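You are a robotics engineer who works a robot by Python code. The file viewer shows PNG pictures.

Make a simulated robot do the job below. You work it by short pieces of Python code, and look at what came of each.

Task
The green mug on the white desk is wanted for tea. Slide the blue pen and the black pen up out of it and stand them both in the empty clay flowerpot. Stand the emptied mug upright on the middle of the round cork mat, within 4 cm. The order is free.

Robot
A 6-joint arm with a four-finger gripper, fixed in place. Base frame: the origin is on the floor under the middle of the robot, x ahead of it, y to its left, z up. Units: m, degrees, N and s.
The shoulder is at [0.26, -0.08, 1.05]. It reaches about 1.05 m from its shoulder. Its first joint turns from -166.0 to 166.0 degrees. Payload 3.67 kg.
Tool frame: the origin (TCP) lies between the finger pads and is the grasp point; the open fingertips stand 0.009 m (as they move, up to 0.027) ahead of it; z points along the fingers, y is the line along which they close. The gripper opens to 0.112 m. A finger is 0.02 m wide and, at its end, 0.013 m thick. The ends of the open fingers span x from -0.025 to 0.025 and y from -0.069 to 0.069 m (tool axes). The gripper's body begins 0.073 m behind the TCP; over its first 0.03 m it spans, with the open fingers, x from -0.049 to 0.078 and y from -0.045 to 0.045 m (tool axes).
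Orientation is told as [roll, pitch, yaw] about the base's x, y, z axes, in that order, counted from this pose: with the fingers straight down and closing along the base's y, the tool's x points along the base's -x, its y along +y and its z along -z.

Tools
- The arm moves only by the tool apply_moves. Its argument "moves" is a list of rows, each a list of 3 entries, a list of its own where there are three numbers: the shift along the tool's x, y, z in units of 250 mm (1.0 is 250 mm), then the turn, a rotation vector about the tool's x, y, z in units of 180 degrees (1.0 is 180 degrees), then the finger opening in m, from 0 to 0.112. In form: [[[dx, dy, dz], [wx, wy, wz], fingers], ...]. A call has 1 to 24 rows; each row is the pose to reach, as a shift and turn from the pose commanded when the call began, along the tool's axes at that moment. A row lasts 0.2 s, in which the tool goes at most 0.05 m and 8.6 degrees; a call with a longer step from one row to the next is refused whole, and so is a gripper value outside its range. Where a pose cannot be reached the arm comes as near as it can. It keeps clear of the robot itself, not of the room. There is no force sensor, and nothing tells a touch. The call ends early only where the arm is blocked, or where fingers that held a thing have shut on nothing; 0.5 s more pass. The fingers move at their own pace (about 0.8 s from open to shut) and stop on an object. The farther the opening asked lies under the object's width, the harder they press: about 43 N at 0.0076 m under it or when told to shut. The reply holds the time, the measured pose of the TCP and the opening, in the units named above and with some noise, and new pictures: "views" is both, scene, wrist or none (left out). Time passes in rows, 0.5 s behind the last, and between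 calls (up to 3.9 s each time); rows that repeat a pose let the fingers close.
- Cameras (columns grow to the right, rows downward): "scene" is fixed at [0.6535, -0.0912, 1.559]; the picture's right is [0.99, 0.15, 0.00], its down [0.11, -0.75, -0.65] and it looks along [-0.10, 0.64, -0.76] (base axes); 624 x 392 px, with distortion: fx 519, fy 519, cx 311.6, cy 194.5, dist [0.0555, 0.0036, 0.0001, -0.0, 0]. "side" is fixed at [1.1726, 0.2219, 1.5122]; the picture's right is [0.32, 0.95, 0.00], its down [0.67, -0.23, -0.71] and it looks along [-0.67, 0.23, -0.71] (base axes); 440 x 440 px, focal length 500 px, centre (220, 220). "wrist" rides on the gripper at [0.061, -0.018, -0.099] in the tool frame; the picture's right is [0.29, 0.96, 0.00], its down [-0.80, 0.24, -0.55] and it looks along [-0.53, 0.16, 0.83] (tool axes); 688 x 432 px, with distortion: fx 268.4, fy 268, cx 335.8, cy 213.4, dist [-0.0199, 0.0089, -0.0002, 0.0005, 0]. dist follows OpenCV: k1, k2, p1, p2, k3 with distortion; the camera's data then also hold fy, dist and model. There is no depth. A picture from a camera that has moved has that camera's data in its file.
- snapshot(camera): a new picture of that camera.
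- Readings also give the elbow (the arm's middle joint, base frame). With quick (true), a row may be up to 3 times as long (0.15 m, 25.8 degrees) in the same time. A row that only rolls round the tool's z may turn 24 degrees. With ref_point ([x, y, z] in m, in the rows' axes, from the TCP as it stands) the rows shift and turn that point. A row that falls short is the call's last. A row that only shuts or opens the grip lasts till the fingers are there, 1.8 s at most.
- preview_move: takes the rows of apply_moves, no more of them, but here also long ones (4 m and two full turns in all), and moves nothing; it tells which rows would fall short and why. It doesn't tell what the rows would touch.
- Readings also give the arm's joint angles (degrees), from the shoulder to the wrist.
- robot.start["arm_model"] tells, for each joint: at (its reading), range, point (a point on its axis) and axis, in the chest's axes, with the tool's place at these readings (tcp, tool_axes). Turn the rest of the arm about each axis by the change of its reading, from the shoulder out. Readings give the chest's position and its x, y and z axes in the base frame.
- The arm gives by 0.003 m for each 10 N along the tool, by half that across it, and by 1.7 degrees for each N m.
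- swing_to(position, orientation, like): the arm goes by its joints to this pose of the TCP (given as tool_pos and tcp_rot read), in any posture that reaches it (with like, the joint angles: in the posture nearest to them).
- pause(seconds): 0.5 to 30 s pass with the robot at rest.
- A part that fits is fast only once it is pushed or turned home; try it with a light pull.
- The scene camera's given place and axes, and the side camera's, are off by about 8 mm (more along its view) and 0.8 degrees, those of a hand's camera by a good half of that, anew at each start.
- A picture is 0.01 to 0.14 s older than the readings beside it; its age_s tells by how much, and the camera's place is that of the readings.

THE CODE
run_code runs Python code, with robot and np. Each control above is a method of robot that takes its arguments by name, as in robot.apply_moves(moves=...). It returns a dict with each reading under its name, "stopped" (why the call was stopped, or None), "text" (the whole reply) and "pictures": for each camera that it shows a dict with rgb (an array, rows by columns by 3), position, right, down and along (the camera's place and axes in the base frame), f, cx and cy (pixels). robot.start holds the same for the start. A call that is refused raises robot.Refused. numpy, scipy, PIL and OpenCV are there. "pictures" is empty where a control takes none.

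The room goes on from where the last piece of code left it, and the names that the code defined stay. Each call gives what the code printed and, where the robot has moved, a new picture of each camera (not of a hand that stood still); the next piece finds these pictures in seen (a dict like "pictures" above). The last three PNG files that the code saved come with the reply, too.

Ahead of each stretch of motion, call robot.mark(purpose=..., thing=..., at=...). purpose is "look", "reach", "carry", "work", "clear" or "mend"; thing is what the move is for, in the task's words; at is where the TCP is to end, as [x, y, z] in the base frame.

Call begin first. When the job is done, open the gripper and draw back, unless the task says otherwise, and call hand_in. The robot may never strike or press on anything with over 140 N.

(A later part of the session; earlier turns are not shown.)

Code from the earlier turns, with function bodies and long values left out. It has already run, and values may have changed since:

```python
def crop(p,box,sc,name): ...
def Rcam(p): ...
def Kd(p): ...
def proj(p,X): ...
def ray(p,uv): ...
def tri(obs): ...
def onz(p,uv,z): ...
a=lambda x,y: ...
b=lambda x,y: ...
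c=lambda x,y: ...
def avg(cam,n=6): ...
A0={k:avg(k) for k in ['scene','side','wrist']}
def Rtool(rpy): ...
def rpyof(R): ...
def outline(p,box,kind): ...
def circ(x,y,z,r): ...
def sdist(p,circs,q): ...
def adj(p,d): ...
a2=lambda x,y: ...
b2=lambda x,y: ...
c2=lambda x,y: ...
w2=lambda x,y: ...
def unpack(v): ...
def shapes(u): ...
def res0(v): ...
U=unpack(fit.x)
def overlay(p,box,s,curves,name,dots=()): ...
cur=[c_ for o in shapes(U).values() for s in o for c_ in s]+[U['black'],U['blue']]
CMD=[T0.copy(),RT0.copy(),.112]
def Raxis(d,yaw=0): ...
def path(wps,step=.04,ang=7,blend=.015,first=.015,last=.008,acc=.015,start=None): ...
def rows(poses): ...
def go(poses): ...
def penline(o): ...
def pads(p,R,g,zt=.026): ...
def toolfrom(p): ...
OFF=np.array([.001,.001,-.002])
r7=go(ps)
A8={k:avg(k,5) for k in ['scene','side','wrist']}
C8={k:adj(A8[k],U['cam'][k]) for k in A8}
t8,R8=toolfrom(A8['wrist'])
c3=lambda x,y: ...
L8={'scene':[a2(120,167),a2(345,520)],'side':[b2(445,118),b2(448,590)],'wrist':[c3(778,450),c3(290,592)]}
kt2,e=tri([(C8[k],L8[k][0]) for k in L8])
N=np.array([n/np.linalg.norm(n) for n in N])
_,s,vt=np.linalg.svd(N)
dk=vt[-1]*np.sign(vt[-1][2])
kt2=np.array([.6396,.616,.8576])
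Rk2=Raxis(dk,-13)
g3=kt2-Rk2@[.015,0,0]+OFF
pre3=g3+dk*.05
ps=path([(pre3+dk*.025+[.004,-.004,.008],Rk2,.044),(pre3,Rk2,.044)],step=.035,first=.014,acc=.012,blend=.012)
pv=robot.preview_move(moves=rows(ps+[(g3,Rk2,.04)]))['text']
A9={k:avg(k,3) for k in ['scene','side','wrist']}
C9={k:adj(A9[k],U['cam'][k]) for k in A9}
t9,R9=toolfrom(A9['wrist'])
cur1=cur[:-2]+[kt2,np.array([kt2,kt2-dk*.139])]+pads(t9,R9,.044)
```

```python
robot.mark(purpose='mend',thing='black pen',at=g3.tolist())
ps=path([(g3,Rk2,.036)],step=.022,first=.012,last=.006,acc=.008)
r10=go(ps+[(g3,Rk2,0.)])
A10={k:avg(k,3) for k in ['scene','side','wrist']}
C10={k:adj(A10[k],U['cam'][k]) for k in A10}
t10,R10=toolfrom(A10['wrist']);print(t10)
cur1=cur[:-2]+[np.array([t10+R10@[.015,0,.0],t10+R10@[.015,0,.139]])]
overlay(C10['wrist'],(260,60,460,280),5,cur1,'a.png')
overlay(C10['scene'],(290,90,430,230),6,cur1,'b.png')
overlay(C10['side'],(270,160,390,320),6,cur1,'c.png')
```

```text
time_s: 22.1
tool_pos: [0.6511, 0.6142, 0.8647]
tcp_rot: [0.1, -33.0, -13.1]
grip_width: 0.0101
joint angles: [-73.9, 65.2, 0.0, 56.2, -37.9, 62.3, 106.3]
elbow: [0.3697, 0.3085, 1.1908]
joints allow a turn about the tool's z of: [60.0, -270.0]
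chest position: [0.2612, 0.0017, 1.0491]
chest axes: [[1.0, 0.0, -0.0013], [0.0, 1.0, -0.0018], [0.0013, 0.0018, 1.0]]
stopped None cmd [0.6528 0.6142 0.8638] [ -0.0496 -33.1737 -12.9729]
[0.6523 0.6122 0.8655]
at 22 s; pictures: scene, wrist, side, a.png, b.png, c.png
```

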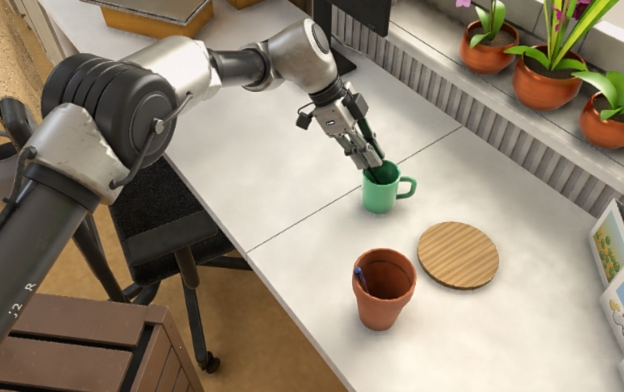

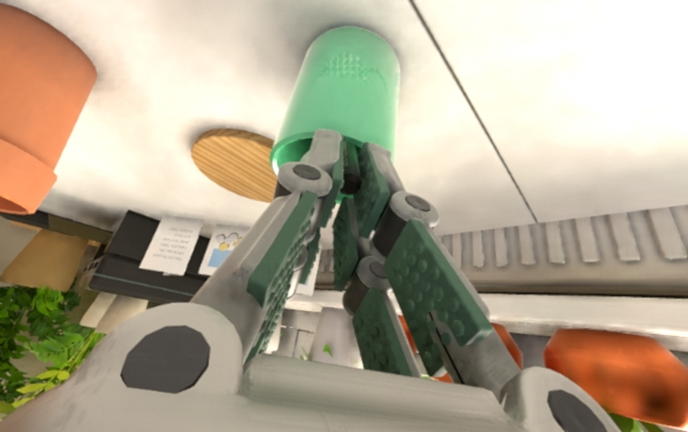

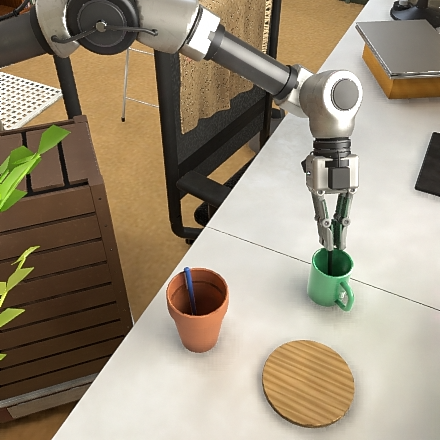

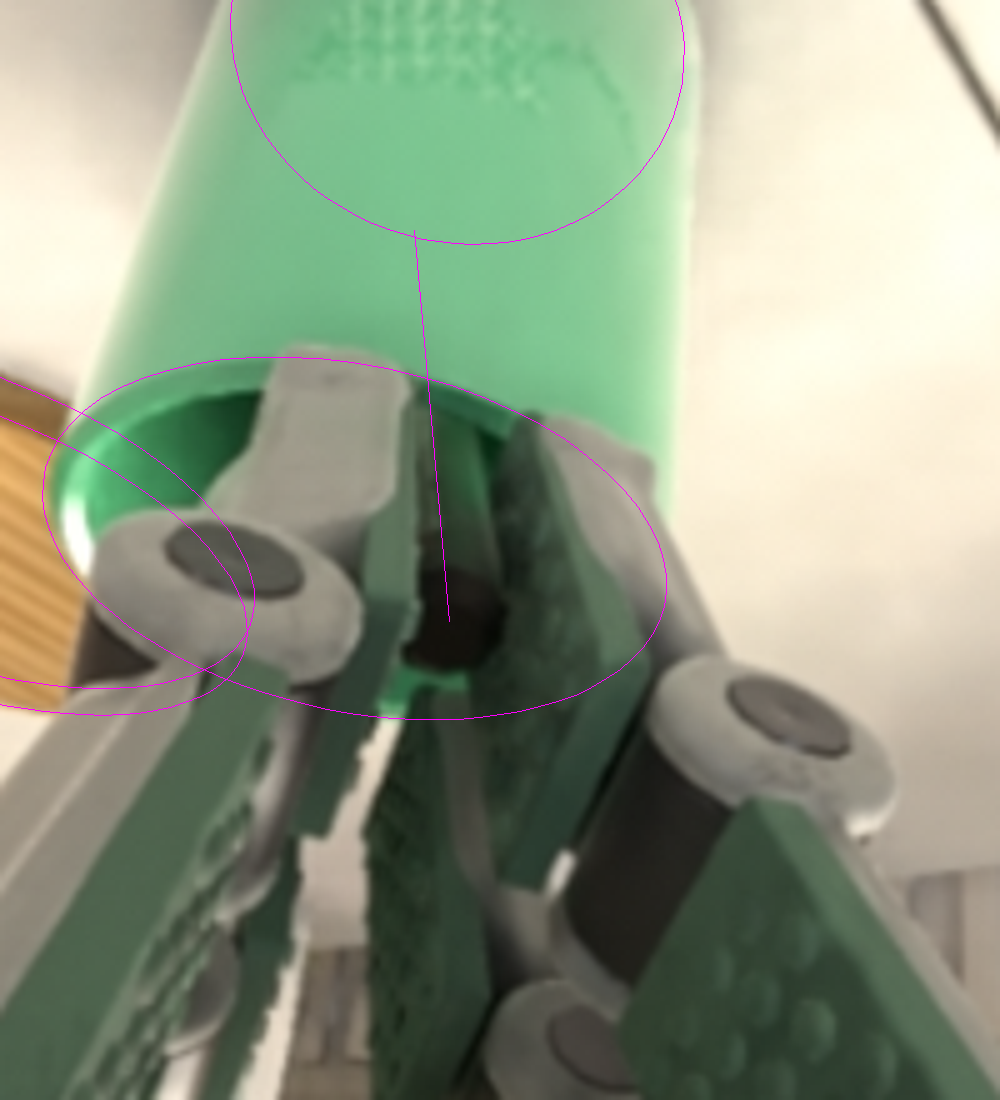

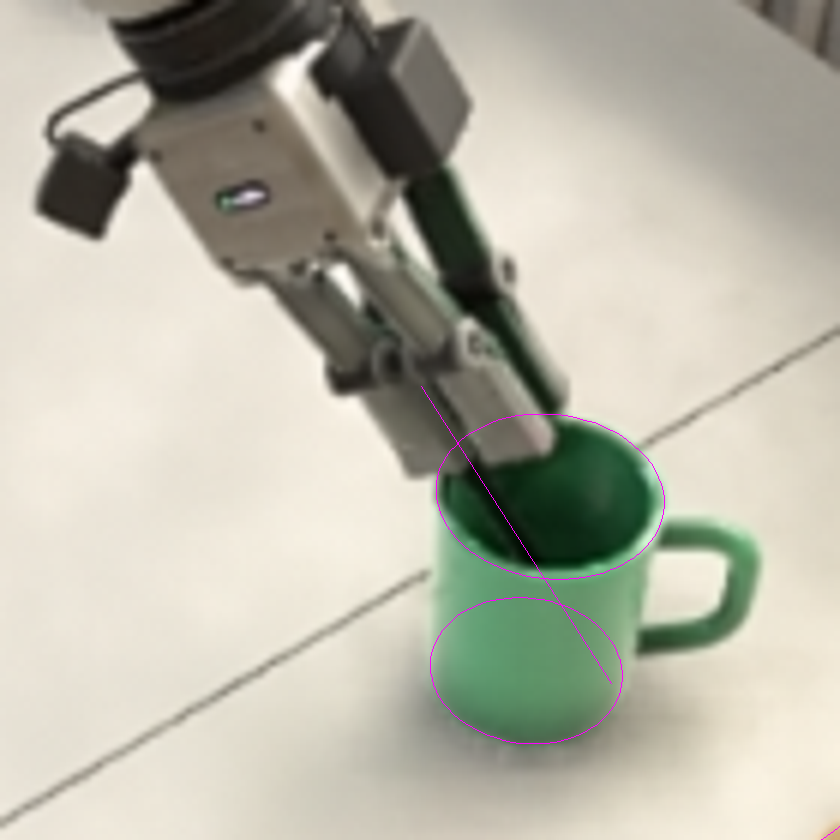

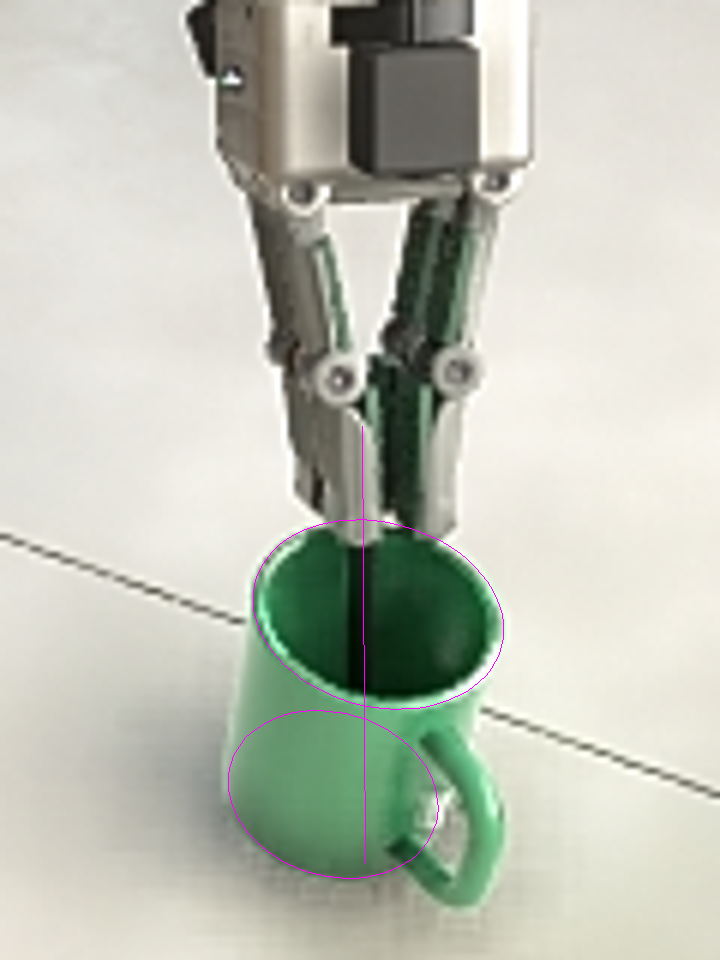

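```python
def lean(deg,az): 
    a_,z_=np.radians(az),np.radians(deg); return np.array([np.sin(z_)*np.cos(a_),np.sin(z_)*np.sin(a_),np.cos(z_)])
tipT=np.array([.015,0,.139])
Rq=Raxis(lean(4,96),-84)
place2=np.array([.7035,.3515,.886])
hov=place2+[0,0,.142]
Ru=Raxis(lean(14,175),-28)
up=np.array([.685,.603,.84])-Ru@tipT
Rv=Raxis(lean(9,170),-42)
up2=np.array([.688,.56,.902])-Rv@tipT
ps=path([(up,Ru,0.),(up2,Rv,0.),(hov+[-.002,.02,.018],Raxis(lean(4,96),-80),0.),(hov,Rq,0.)],step=.032,first=.008,acc=.007,blend=.012)
print(len(ps));print(np.array([np.r_[p+R@tipT,p] for p,R,g in ps]))
pv=robot.preview_move(moves=rows(ps+[(place2,Rq,0)]))['text'];print(pv)
assert 'every row' in pv
robot.mark(purpose='carry',thing='black pen',at=place2.tolist())
r11=go(ps)
A11={k:avg(k,3) for k in ['scene','side','wrist']}
C11={k:adj(A11[k],U['cam'][k]) for k in A11}
t11,R11=toolfrom(A11['wrist']);print(t11)
cur1=cur[:-2]+[np.array([t11+R11@[.015,0,.0],t11+R11@tipT])]
overlay(C11['wrist'],(200,0,500,300),3,cur1,'a.png')
overlay(C11['scene'],(320,150,480,340),5,cur1,'b.png')
overlay(C11['side'],(140,150,370,360),4,cur1,'c.png')
```

```text
17
[[0.7128 0.5996 0.7452 0.6536 0.6132 0.8711]
 [0.7092 0.5994 0.7566 0.6549 0.6113 0.8849]
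 [0.704  0.5995 0.7737 0.657  0.6086 0.9051]
 [0.697  0.6002 0.797  0.6596 0.605  0.9317]
 [0.6895 0.6013 0.8237 0.6626 0.6008 0.9609]
 [0.6859 0.595  0.8494 0.6665 0.591  0.9878]
 [0.6866 0.5797 0.8731 0.6714 0.5746 1.012 ]
 [0.6878 0.562  0.894  0.6763 0.5562 1.0332]
 [0.6896 0.5366 0.9024 0.6805 0.5309 1.0418]
 [0.6915 0.5066 0.9031 0.6844 0.5014 1.0426]
 [0.6935 0.4767 0.9038 0.6883 0.472  1.0434]
 [0.6953 0.4471 0.9045 0.6922 0.4425 1.0442]
 [0.6972 0.4176 0.9052 0.696  0.413  1.0449]
 [0.699  0.3914 0.9052 0.6995 0.3865 1.0449]
 [0.7007 0.3732 0.9004 0.7017 0.3681 1.0401]
 [0.7021 0.3622 0.8933 0.7029 0.357  1.033 ]
 [0.7029 0.3567 0.8883 0.7035 0.3515 1.028 ]]
every row is in reach
time_s: 26.0
tool_pos: [0.7026, 0.3516, 1.0279]
tcp_rot: [-0.3, -3.8, -83.9]
grip_width: 0.0101
joint angles: [-51.8, 32.6, 0.0, 82.2, -2.8, 67.9, 136.8]
elbow: [0.4209, 0.1263, 1.3871]
joints allow a turn about the tool's z of: [30.0, -310.0]
chest position: [0.2615, 0.0018, 1.049]
chest axes: [[1.0, 0.0, -0.0015], [0.0, 1.0, -0.0009], [0.0015, 0.0009, 1.0]]
stopped None cmd [0.7035 0.3515 1.028 ] [ -0.  -4. -84.]
[0.7027 0.3507 1.0293]
at 26 s; pictures: scene, wrist, side, a.png, b.png, c.png
```

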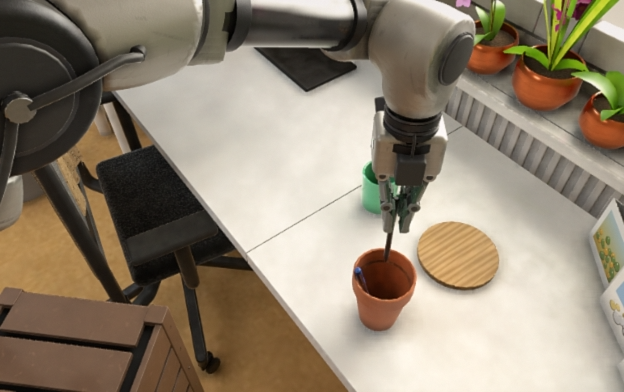

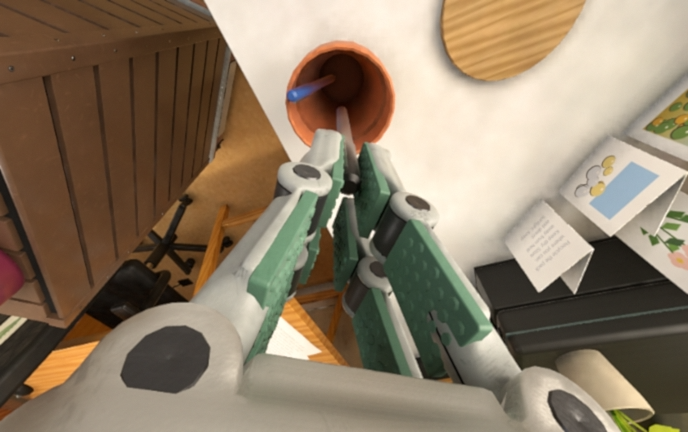

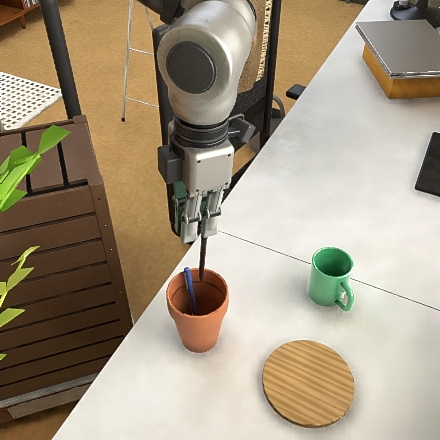

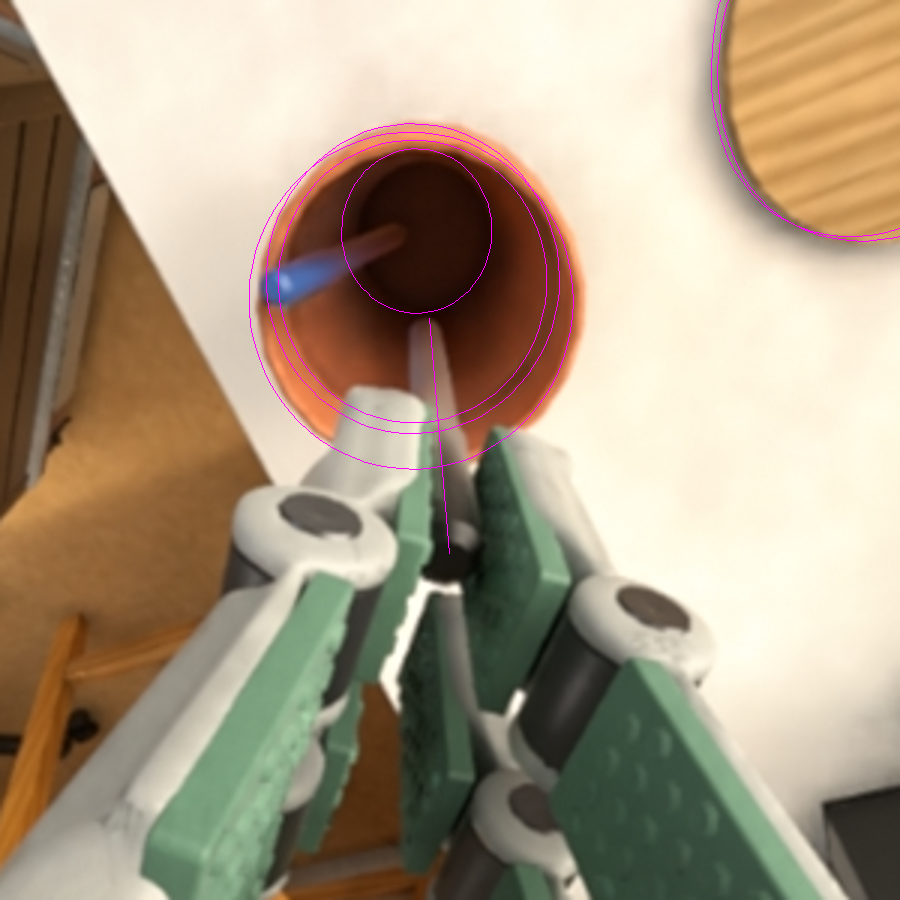

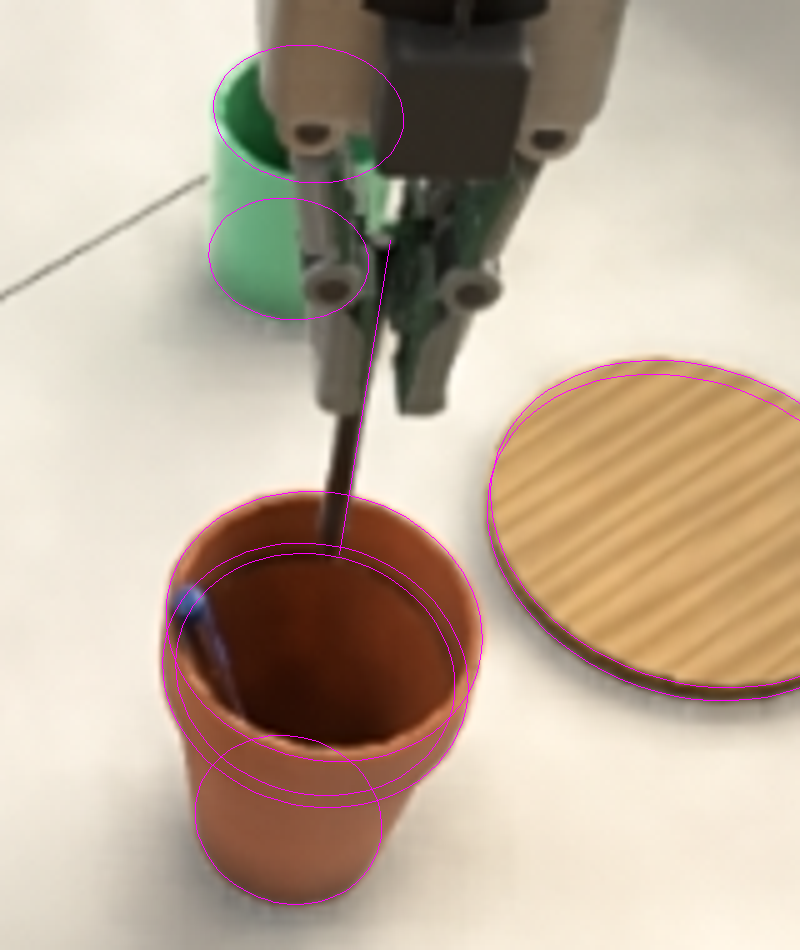

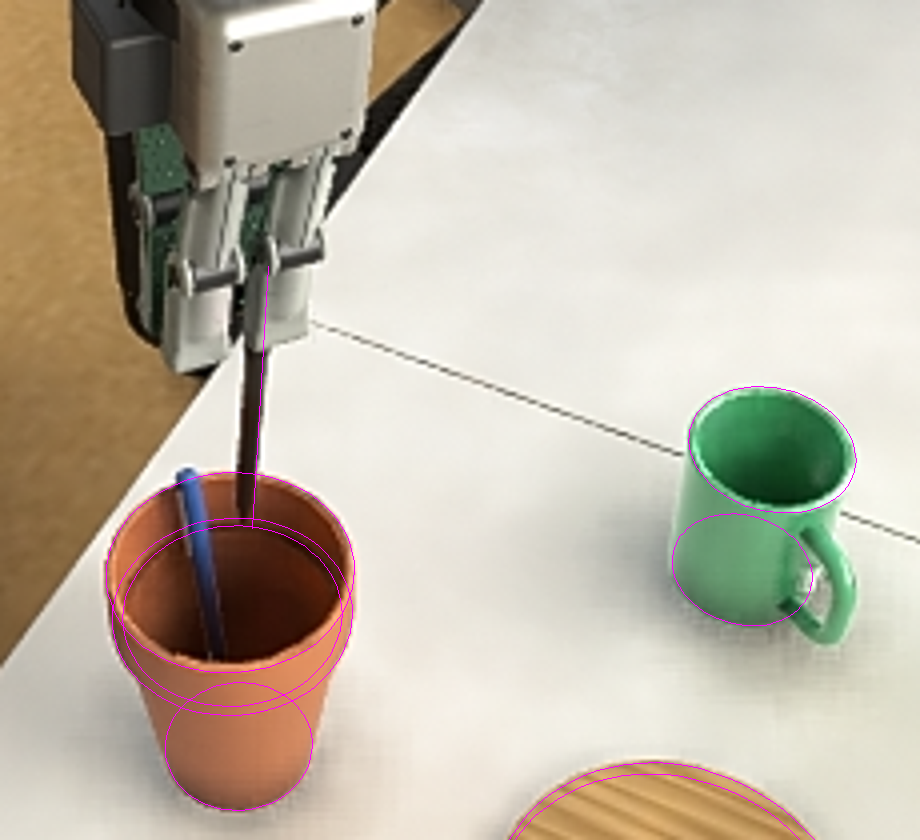

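```python
place2=np.array([.706,.3525,.8865])
robot.mark(purpose='carry',thing='black pen',at=place2.tolist())
ps=path([(place2,Rq,0.)],step=.032,first=.014,last=.005,acc=.01)
r12=go(ps)
crop(robot.snapshot(camera='wrist')['pictures']['wrist'],(200,0,500,300),3,'a.png')
assert r12['stopped'] is None and r12['grip_width']>.006
robot.mark(purpose='clear',thing='black pen',at=place2.tolist())
r12=go([(place2,Rq,.024)])
A12={k:avg(k,3) for k in ['scene','side','wrist']}
crop(A12['wrist'],(200,0,500,300),3,'b.png')
crop(A12['side'],(130,210,270,360),6,'c.png')
```

```text
time_s: 27.8
tool_pos: [0.7043, 0.3533, 0.8862]
tcp_rot: [-0.2, -3.9, -83.8]
grip_width: 0.0101
joint angles: [-51.8, 41.8, 0.0, 89.3, -3.3, 51.7, 137.7]
elbow: [0.4523, 0.1664, 1.3372]
joints allow a turn about the tool's z of: [30.0, -310.0]
chest position: [0.2615, 0.0019, 1.049]
chest axes: [[1.0, 0.0, -0.0015], [0.0, 1.0, -0.001], [0.0015, 0.001, 1.0]]
stopped None cmd [0.706  0.3525 0.8865] [ -0.  -4. -84.]
time_s: 28.6
tool_pos: [0.7047, 0.353, 0.8863]
tcp_rot: [0.4, -4.0, -83.8]
grip_width: 0.0237
joint angles: [-51.8, 41.7, 0.0, 89.6, -3.8, 51.2, 138.1]
elbow: [0.4545, 0.1663, 1.3387]
joints allow a turn about the tool's z of: [30.0, -310.0]
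chest position: [0.2615, 0.0019, 1.049]
chest axes: [[1.0, 0.0, -0.0015], [0.0, 1.0, -0.001], [0.0015, 0.001, 1.0]]
stopped None cmd [0.706  0.3525 0.8865] [  0.  -4. -84.]
at 29 s; pictures: scene, wrist, side, a.png, b.png, c.png
```

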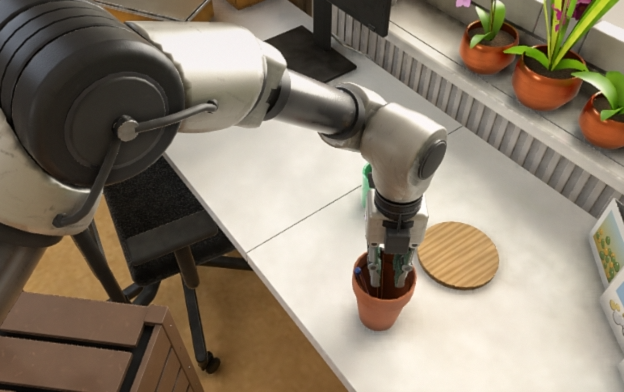

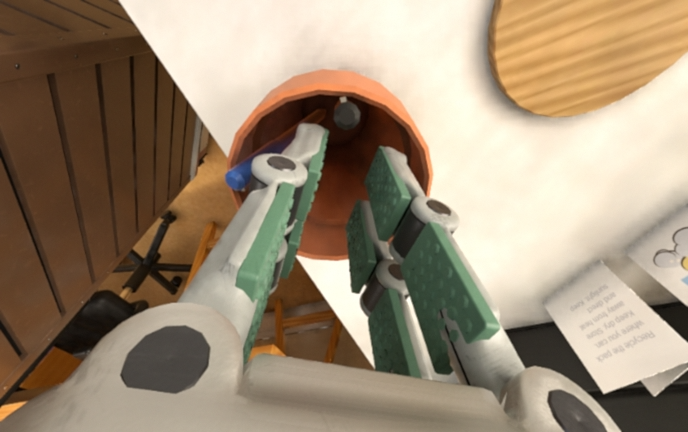

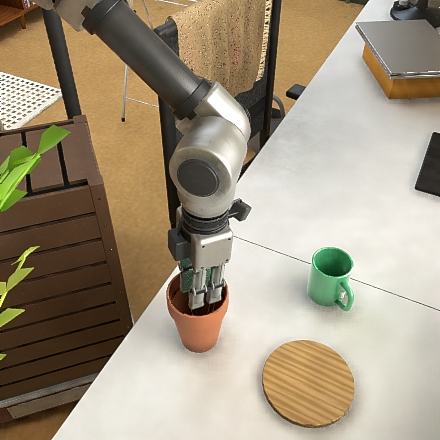

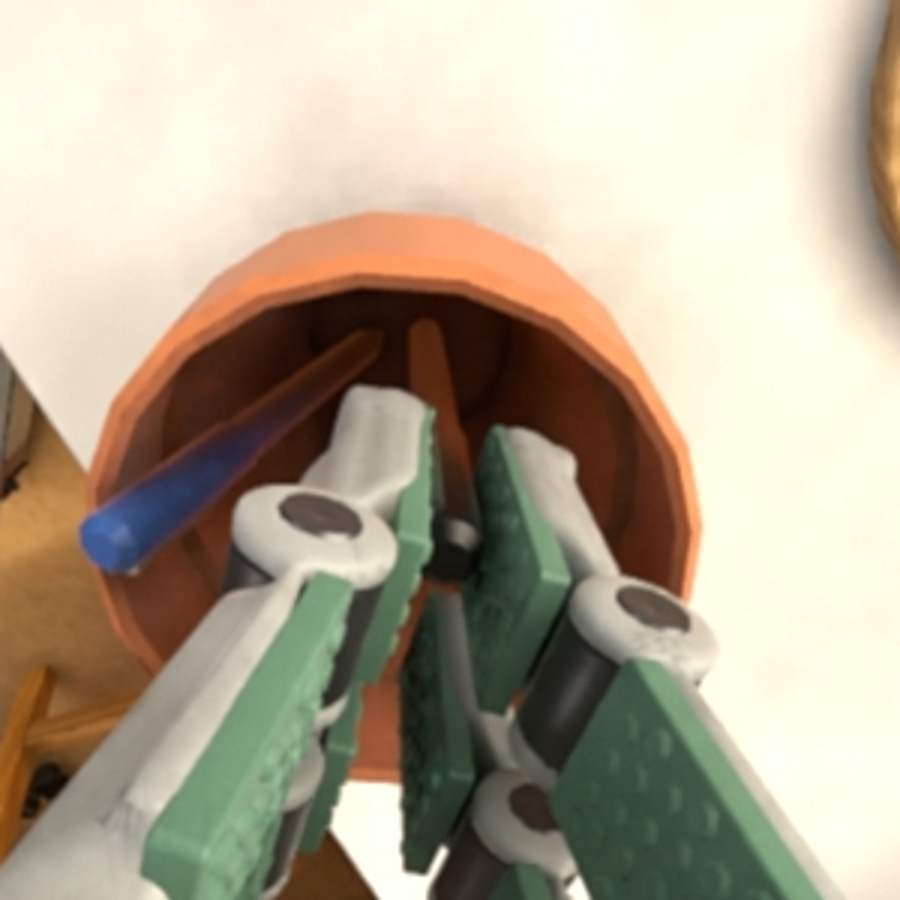

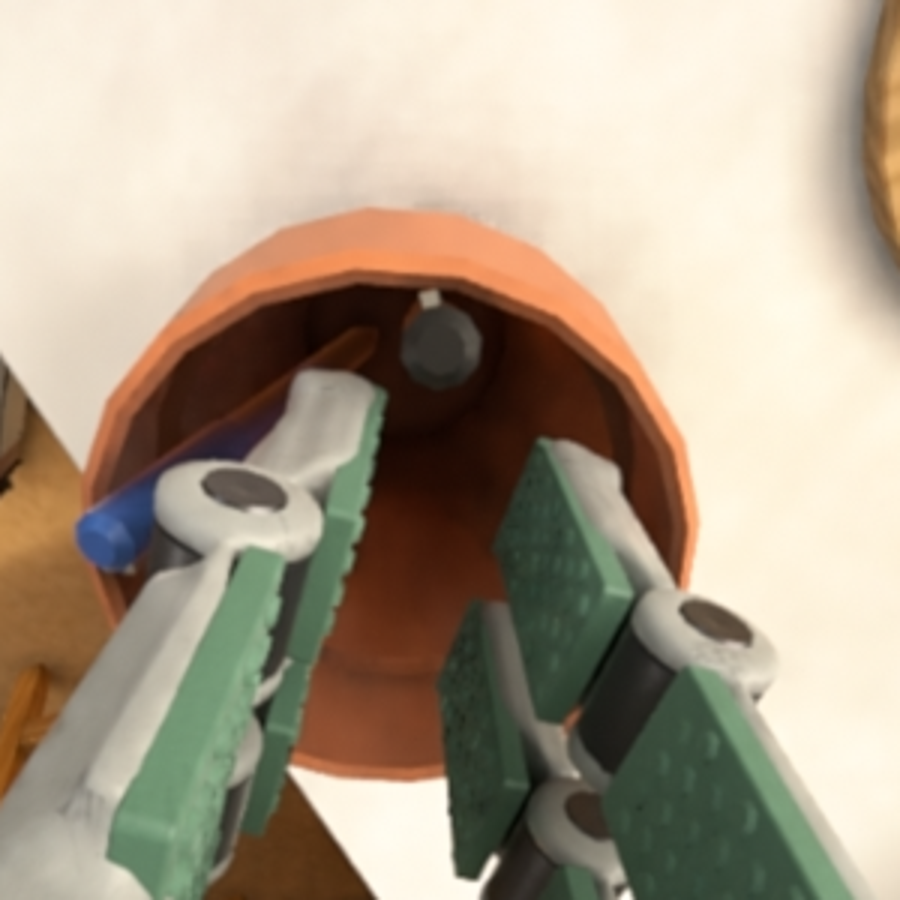

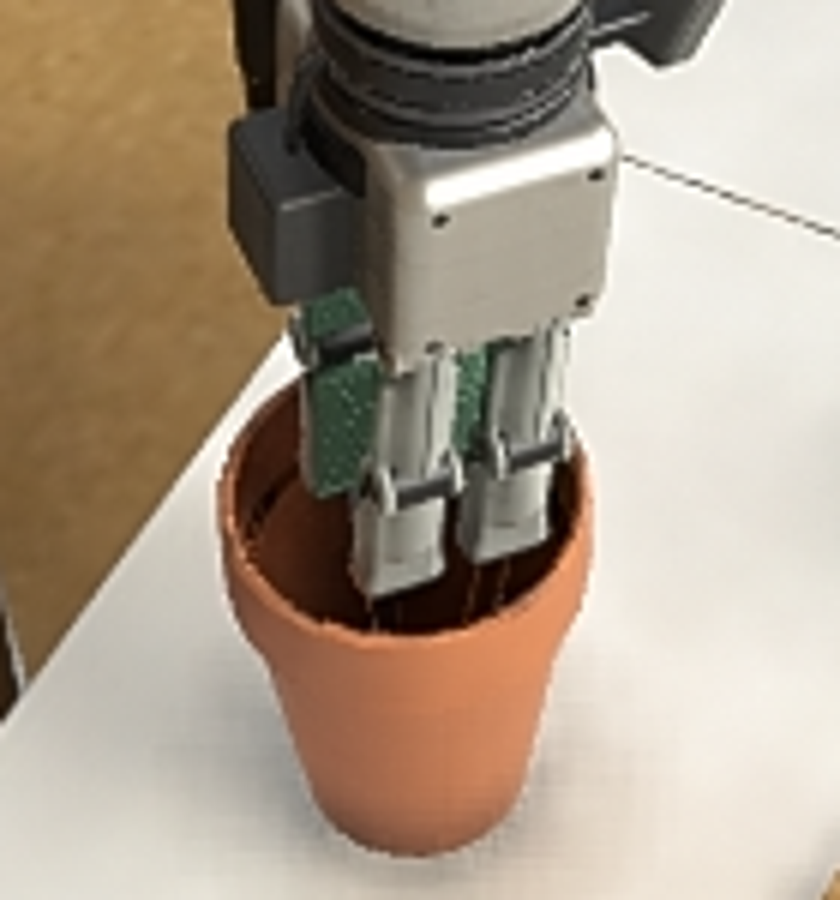

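```python
mugc=np.array([.6852,.6022]);matc=np.array([.8412,.489])
dm=lean(12,185);Rm=Raxis(dm,5)
gm=np.r_[mugc+[.002,0],.8135]+OFF
pm=gm+np.r_[matc-mugc,.009]
ps=path([(place2+[0,0,.055],Rq,.024),(place2+[-.003,.03,.085],Raxis(lean(4,110),-74),.035),(gm+[-.012,-.03,.125],Raxis(lean(11,183),-2),.108),(gm+[-.006,0,.06],Rm,.108),(gm,Rm,.108)],step=.036,ang=7.5,first=.014,acc=.01,last=.007,blend=.012)
print(len(ps));print(np.array([np.r_[p,rpyof(R),g] for p,R,g in ps]))
pv=robot.preview_move(moves=rows(ps+[(gm+[0,0,.05],Rm,.1),(pm+[0,0,.04],Rm,.1),(pm,Rm,.1)]))['text'];print(pv)
assert 'every row' in pv
robot.mark(purpose='reach',thing='green mug',at=gm.tolist())
r13=go(ps)
A13={k:avg(k,3) for k in ['scene','side','wrist']}
C13={k:adj(A13[k],U['cam'][k]) for k in A13}
t13,R13=toolfrom(A13['wrist']);print(t13)
overlay(C13['wrist'],(100,30,550,380),2,cur[:-2],'a.png')
overlay(C13['scene'],(310,110,510,340),4,cur[:-2],'b.png')
overlay(C13['side'],(150,180,390,440),4,cur[:-2],'c.png')
```

```text
19
[[  0.706    0.3525   0.9003   0.      -4.     -84.       0.024 ]
 [  0.706    0.3529   0.9237   0.0033  -3.9996 -83.881    0.024 ]
 [  0.705    0.363    0.9511   0.0974  -3.9911 -80.5207   0.0276]
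 [  0.7027   0.384    0.9677   0.3676  -4.1192 -73.3466   0.0357]
 [  0.7      0.4038   0.9676   0.7924  -4.6514 -66.0304   0.0432]
 [  0.6973   0.4233   0.964    1.1764  -5.3132 -58.7201   0.0506]
 [  0.6945   0.4428   0.9604   1.4731  -6.0184 -51.4057   0.0581]
 [  0.6918   0.4623   0.9569   1.6774  -6.7554 -44.0847   0.0655]
 [  0.689    0.4818   0.9533   1.7857  -7.5122 -36.7545   0.073 ]
 [  0.6863   0.5013   0.9497   1.7957  -8.2766 -29.4122   0.0805]
 [  0.6836   0.5208   0.9461   1.7067  -9.036  -22.0551   0.0879]
 [  0.6808   0.5403   0.9425   1.5196  -9.7778 -14.6808   0.0954]
 [  0.6781   0.5598   0.939    1.2368 -10.4897  -7.2874   0.1029]
 [  0.6774   0.5776   0.9249   0.8424 -11.1181  -1.3024   0.108 ]
 [  0.6801   0.5926   0.8944   0.3644 -11.6456   2.4588   0.108 ]
 [  0.6832   0.6023   0.8613   0.0331 -11.9691   4.7733   0.108 ]
 [  0.6858   0.6032   0.835   -0.     -12.       5.       0.108 ]
 [  0.6875   0.6032   0.8184  -0.     -12.       5.       0.108 ]
 [  0.6882   0.6032   0.8115  -0.     -12.       5.       0.108 ]]
every row is in reach
time_s: 33.0
tool_pos: [0.6877, 0.6027, 0.8113]
tcp_rot: [0.1, -11.9, 4.8]
grip_width: 0.1075
joint angles: [-65.8, 69.3, 0.0, 47.0, -12.2, 58.3, 67.0]
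elbow: [0.4273, 0.2958, 1.1619]
joints allow a turn about the tool's z of: [100.0, -240.0]
chest position: [0.2612, 0.0025, 1.0488]
chest axes: [[1.0, 0.0001, -0.0015], [-0.0001, 1.0, -0.0017], [0.0015, 0.0017, 1.0]]
stopped None cmd [0.6882 0.6032 0.8115] [ -0. -12.   5.]
[0.6893 0.6047 0.8122]
code5:76: RuntimeWarning: invalid value encountered in cast
  else: cv2.polylines(im,[uv.round().astype(np.int32)],True,(255,0,255),1)
at 33 s; pictures: scene, wrist, side, a.png, b.png, c.png
```

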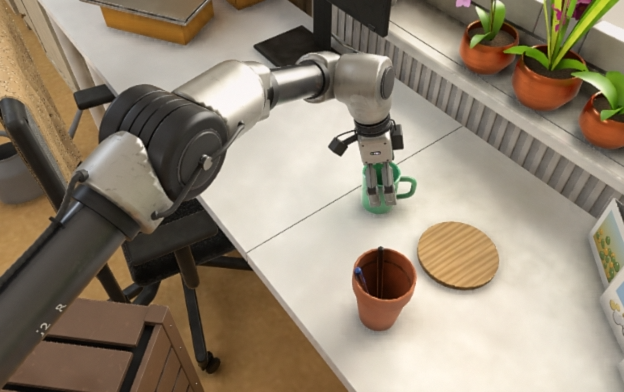

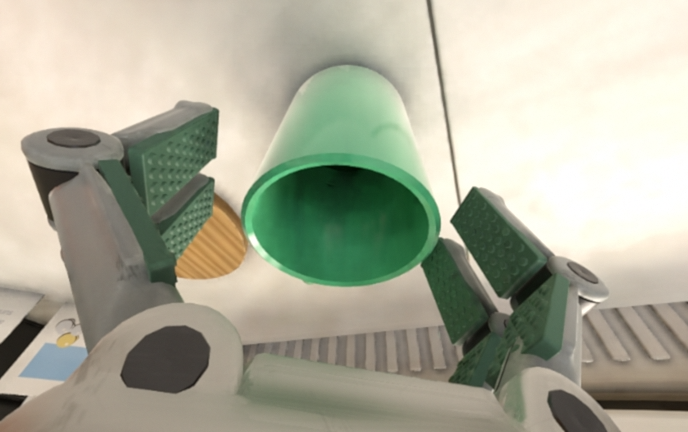

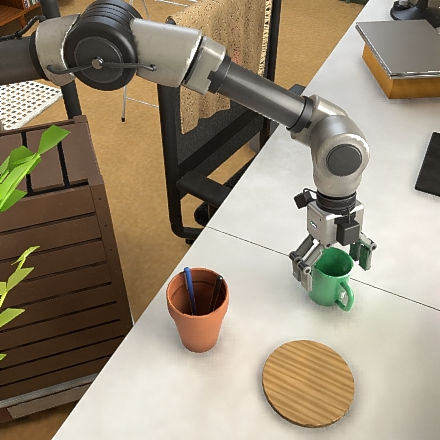

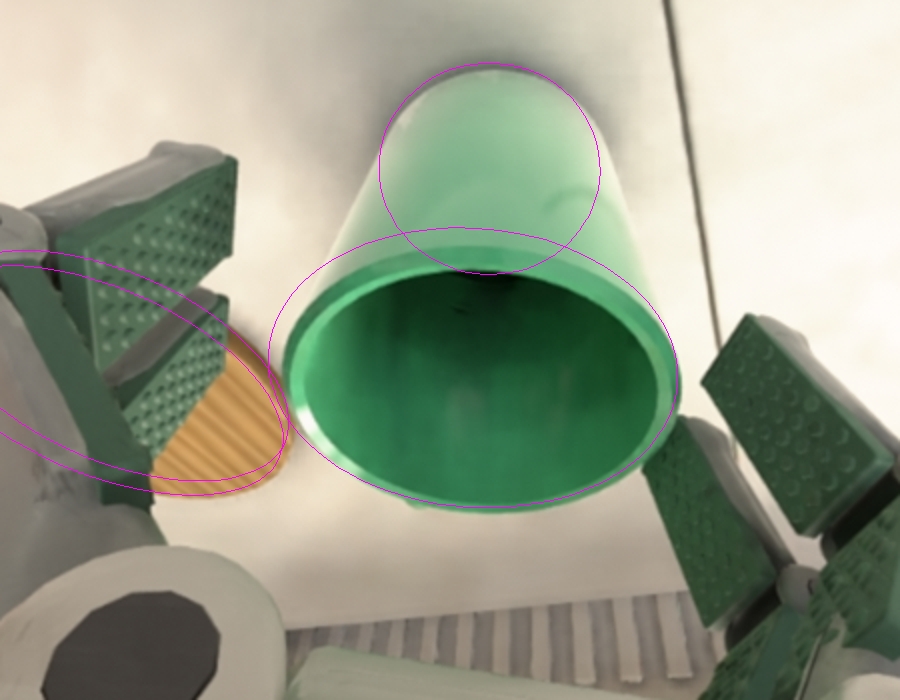

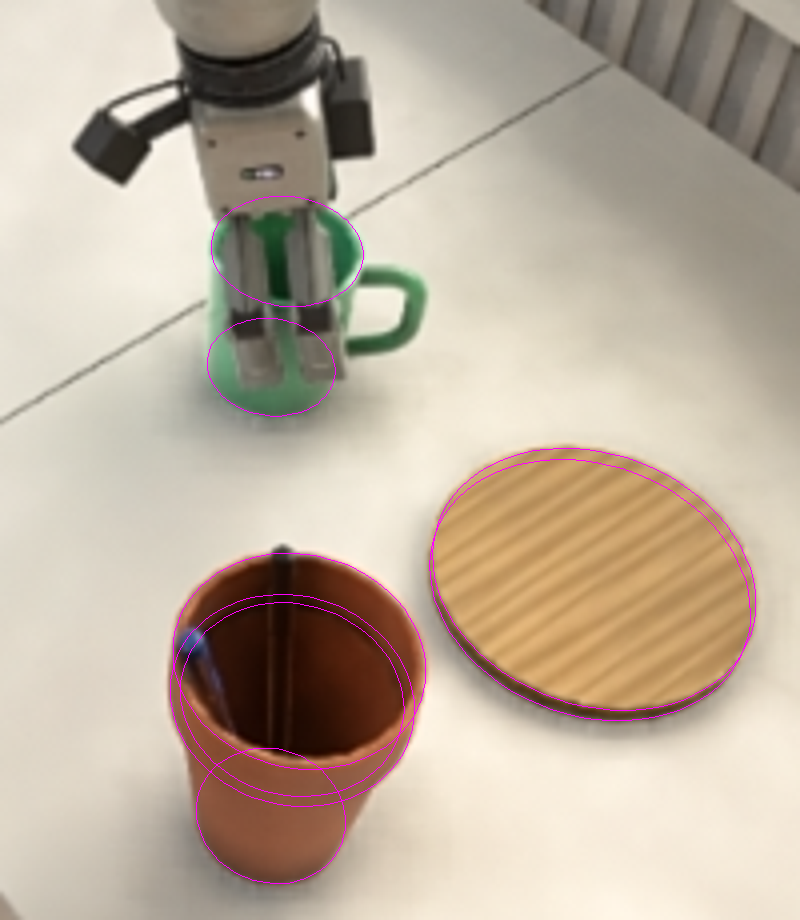

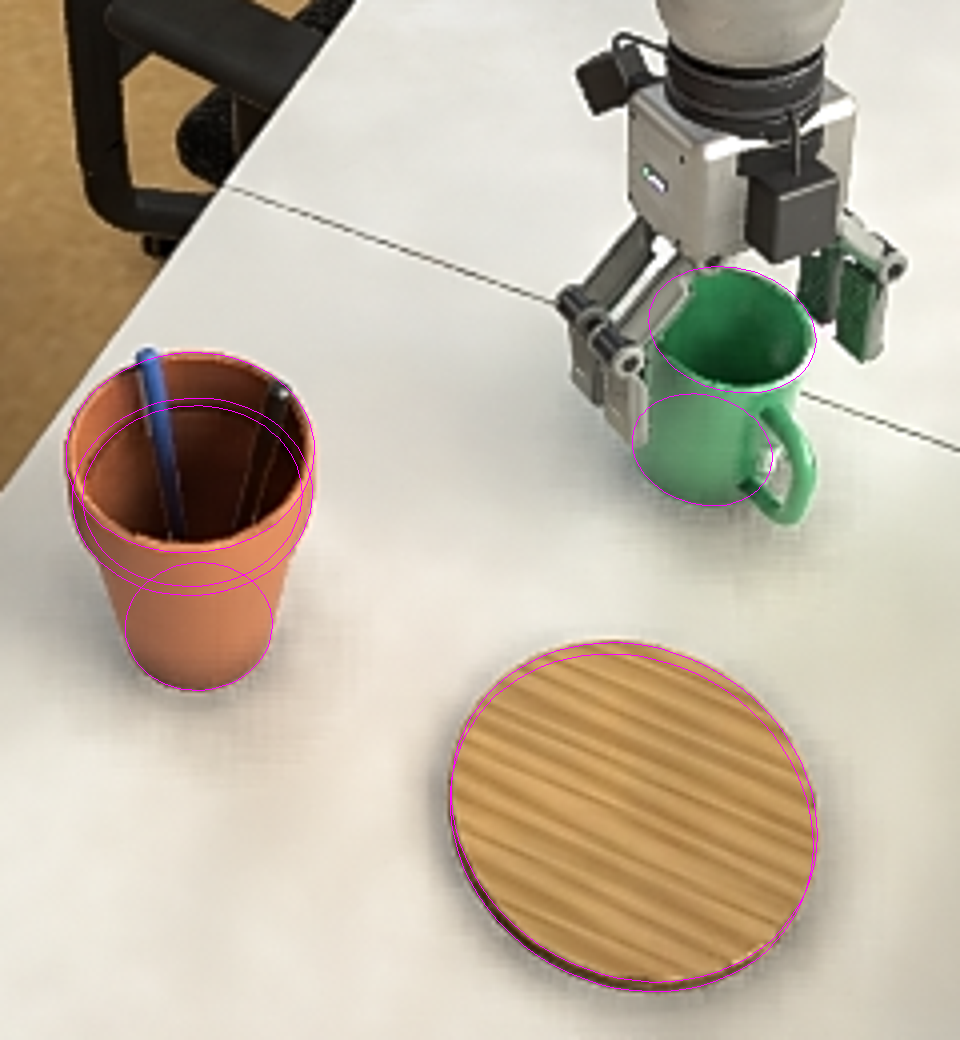

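```python
robot.mark(purpose='reach',thing='green mug',at=gm.tolist())
G=.058
r14=go([(gm,Rm,G)])
W14=avg('wrist',2);crop(W14,(100,30,550,380),2,'a.png')
assert r14['stopped'] is None and .064<r14['grip_width']<.078
pm=gm+np.r_[matc-mugc,.008]
ps=path([(gm+[0,0,.045],Rm,G),(pm+[0,0,.04],Rm,G),(pm,Rm,G)],step=.03,first=.008,acc=.007,last=.004,blend=.014)
print(np.array([p for p,R,g in ps]))
robot.mark(purpose='carry',thing='green mug',at=pm.tolist())
r15=go(ps)
A15={k:avg(k,3) for k in ['scene','side','wrist']}
C15={k:adj(A15[k],U['cam'][k]) for k in A15}
sh_=np.r_[U['mat'][:2]-U['mug'][:2],.009]
cur2=[c_+sh_ for c_ in cur[:2]]+cur[6:8]
overlay(C15['scene'],(400,160,530,300),7,cur2,'b.png')
overlay(C15['side'],(240,270,390,440),6,cur2,'c.png')
```

```text
time_s: 34.3
tool_pos: [0.6872, 0.6022, 0.8125]
tcp_rot: [0.0, -11.8, 4.8]
grip_width: 0.0707
joint angles: [-65.8, 69.3, 0.0, 46.8, -12.1, 58.6, 66.9]
elbow: [0.4273, 0.2958, 1.1619]
joints allow a turn about the tool's z of: [100.0, -240.0]
chest position: [0.2611, 0.0024, 1.0489]
chest axes: [[1.0, 0.0, -0.0014], [0.0, 1.0, -0.0016], [0.0014, 0.0016, 1.0]]
stopped None cmd [0.6882 0.6032 0.8115] [ -0. -12.   5.]
[[0.6882 0.6032 0.8194]
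 [0.6882 0.6032 0.8341]
 [0.6939 0.5991 0.8489]
 [0.7108 0.5868 0.8569]
 [0.7347 0.5695 0.8574]
 [0.7586 0.5521 0.8579]
 [0.7825 0.5348 0.8583]
 [0.8064 0.5174 0.8588]
 [0.8293 0.5008 0.8579]
 [0.8409 0.4924 0.8479]
 [0.8442 0.49   0.8343]
 [0.8442 0.49   0.8234]
 [0.8442 0.49   0.8195]]
time_s: 37.2
tool_pos: [0.8448, 0.4899, 0.8243]
tcp_rot: [0.1, -12.1, 4.9]
grip_width: 0.0707
joint angles: [-51.7, 68.8, 0.0, 45.7, -10.3, 57.6, 51.8]
elbow: [0.5147, 0.2447, 1.1672]
joints allow a turn about the tool's z of: [120.0, -220.0]
chest position: [0.2605, 0.0014, 1.0474]
chest axes: [[1.0, -0.0002, -0.0015], [0.0002, 1.0, -0.0011], [0.0015, 0.0011, 1.0]]
stopped None cmd [0.8442 0.49   0.8195] [ -0. -12.   5.]
at 37 s; pictures: scene, wrist, side, a.png, b.png, c.png
```

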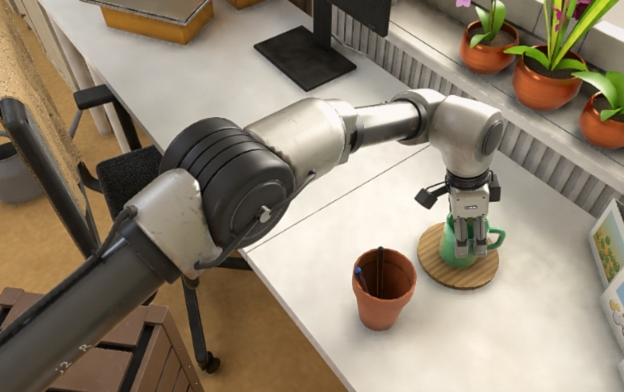

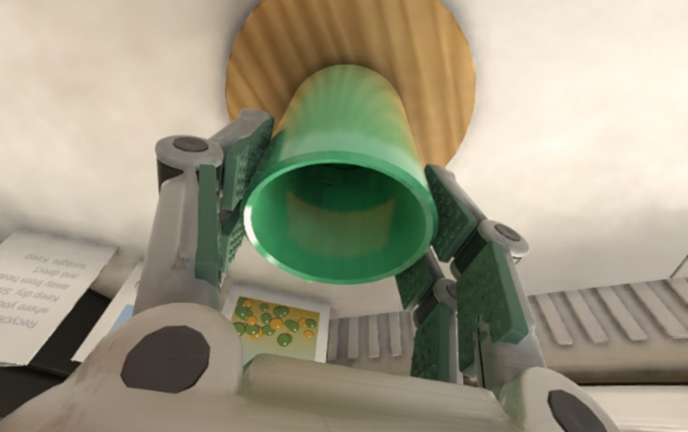

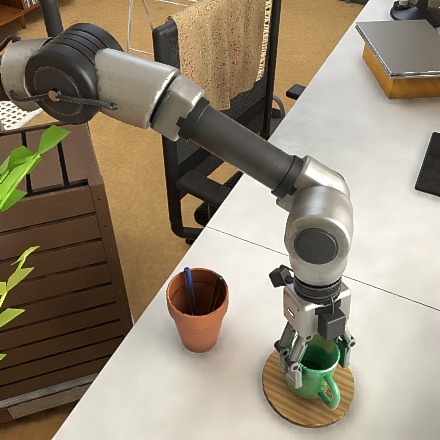

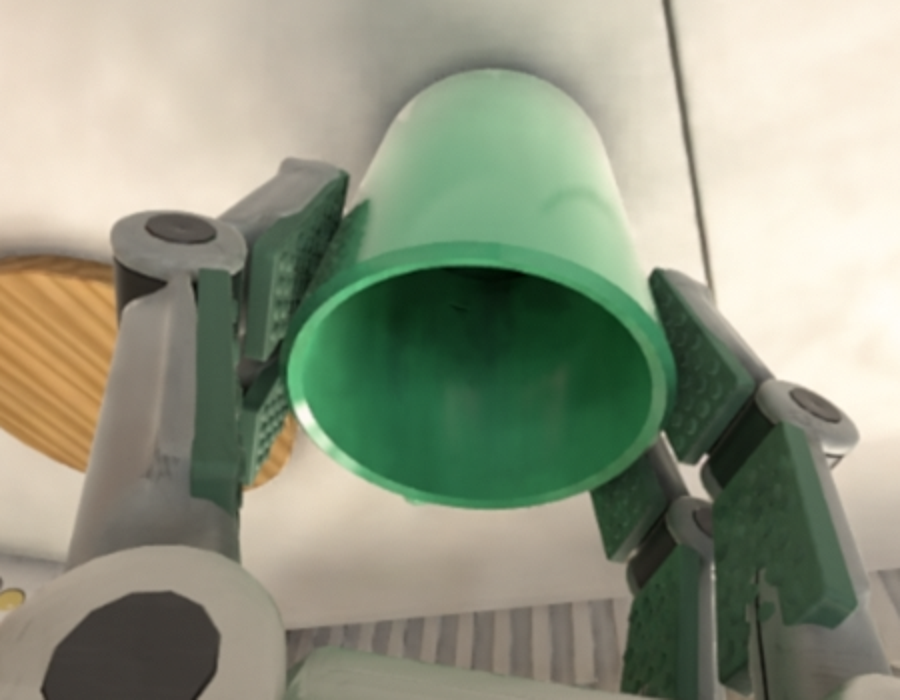

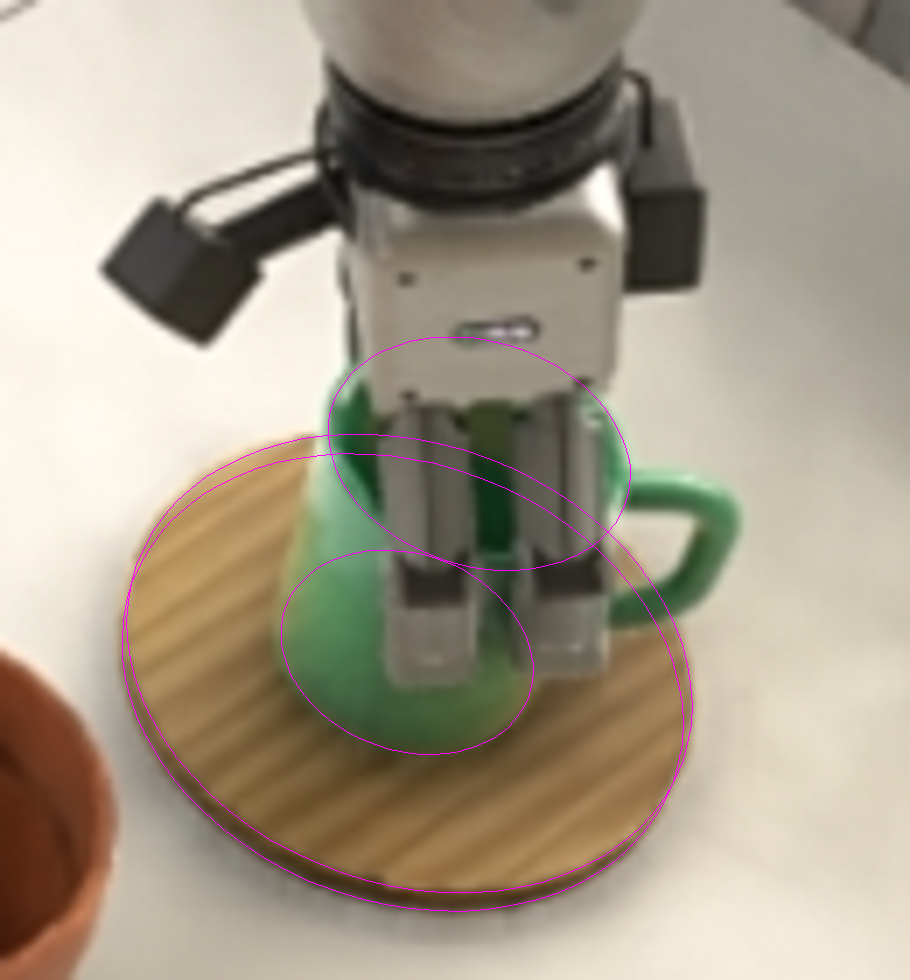

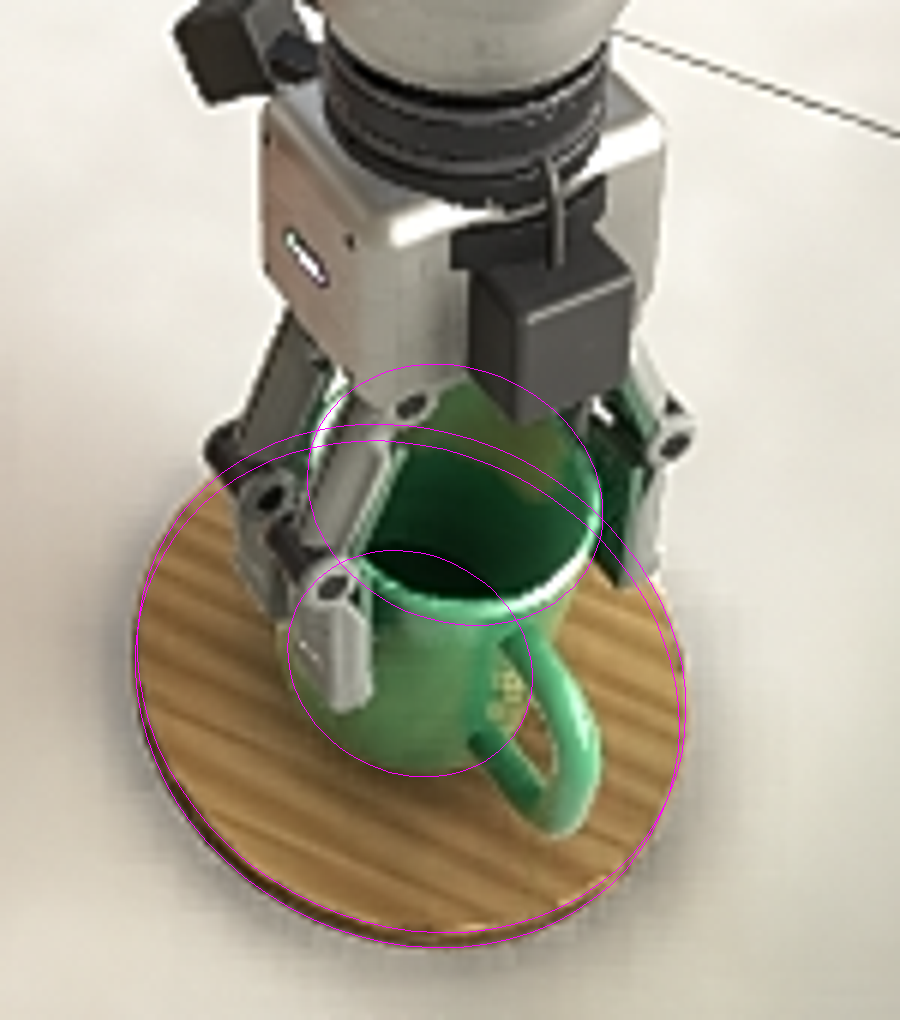

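```python
print(toolfrom(A13['wrist'])[0],toolfrom(W14)[0],toolfrom(A15['wrist'])[0],toolfrom(robot.snapshot(camera='wrist')['pictures']['wrist'])[0])
overlay(C10['wrist'],(180,115,290,205),9,cur[6:8],'a.png')
crop(A10['wrist'],(180,115,290,205),9,'b.png')
crop(A0['scene'],(410,245,505,300),11,'c.png')
```

```text
[0.6893 0.6047 0.8122] [0.6885 0.6029 0.8138] [0.8449 0.4898 0.8249] [0.8449 0.4898 0.8249]
at 37 s; pictures: a.png, b.png, c.png
```

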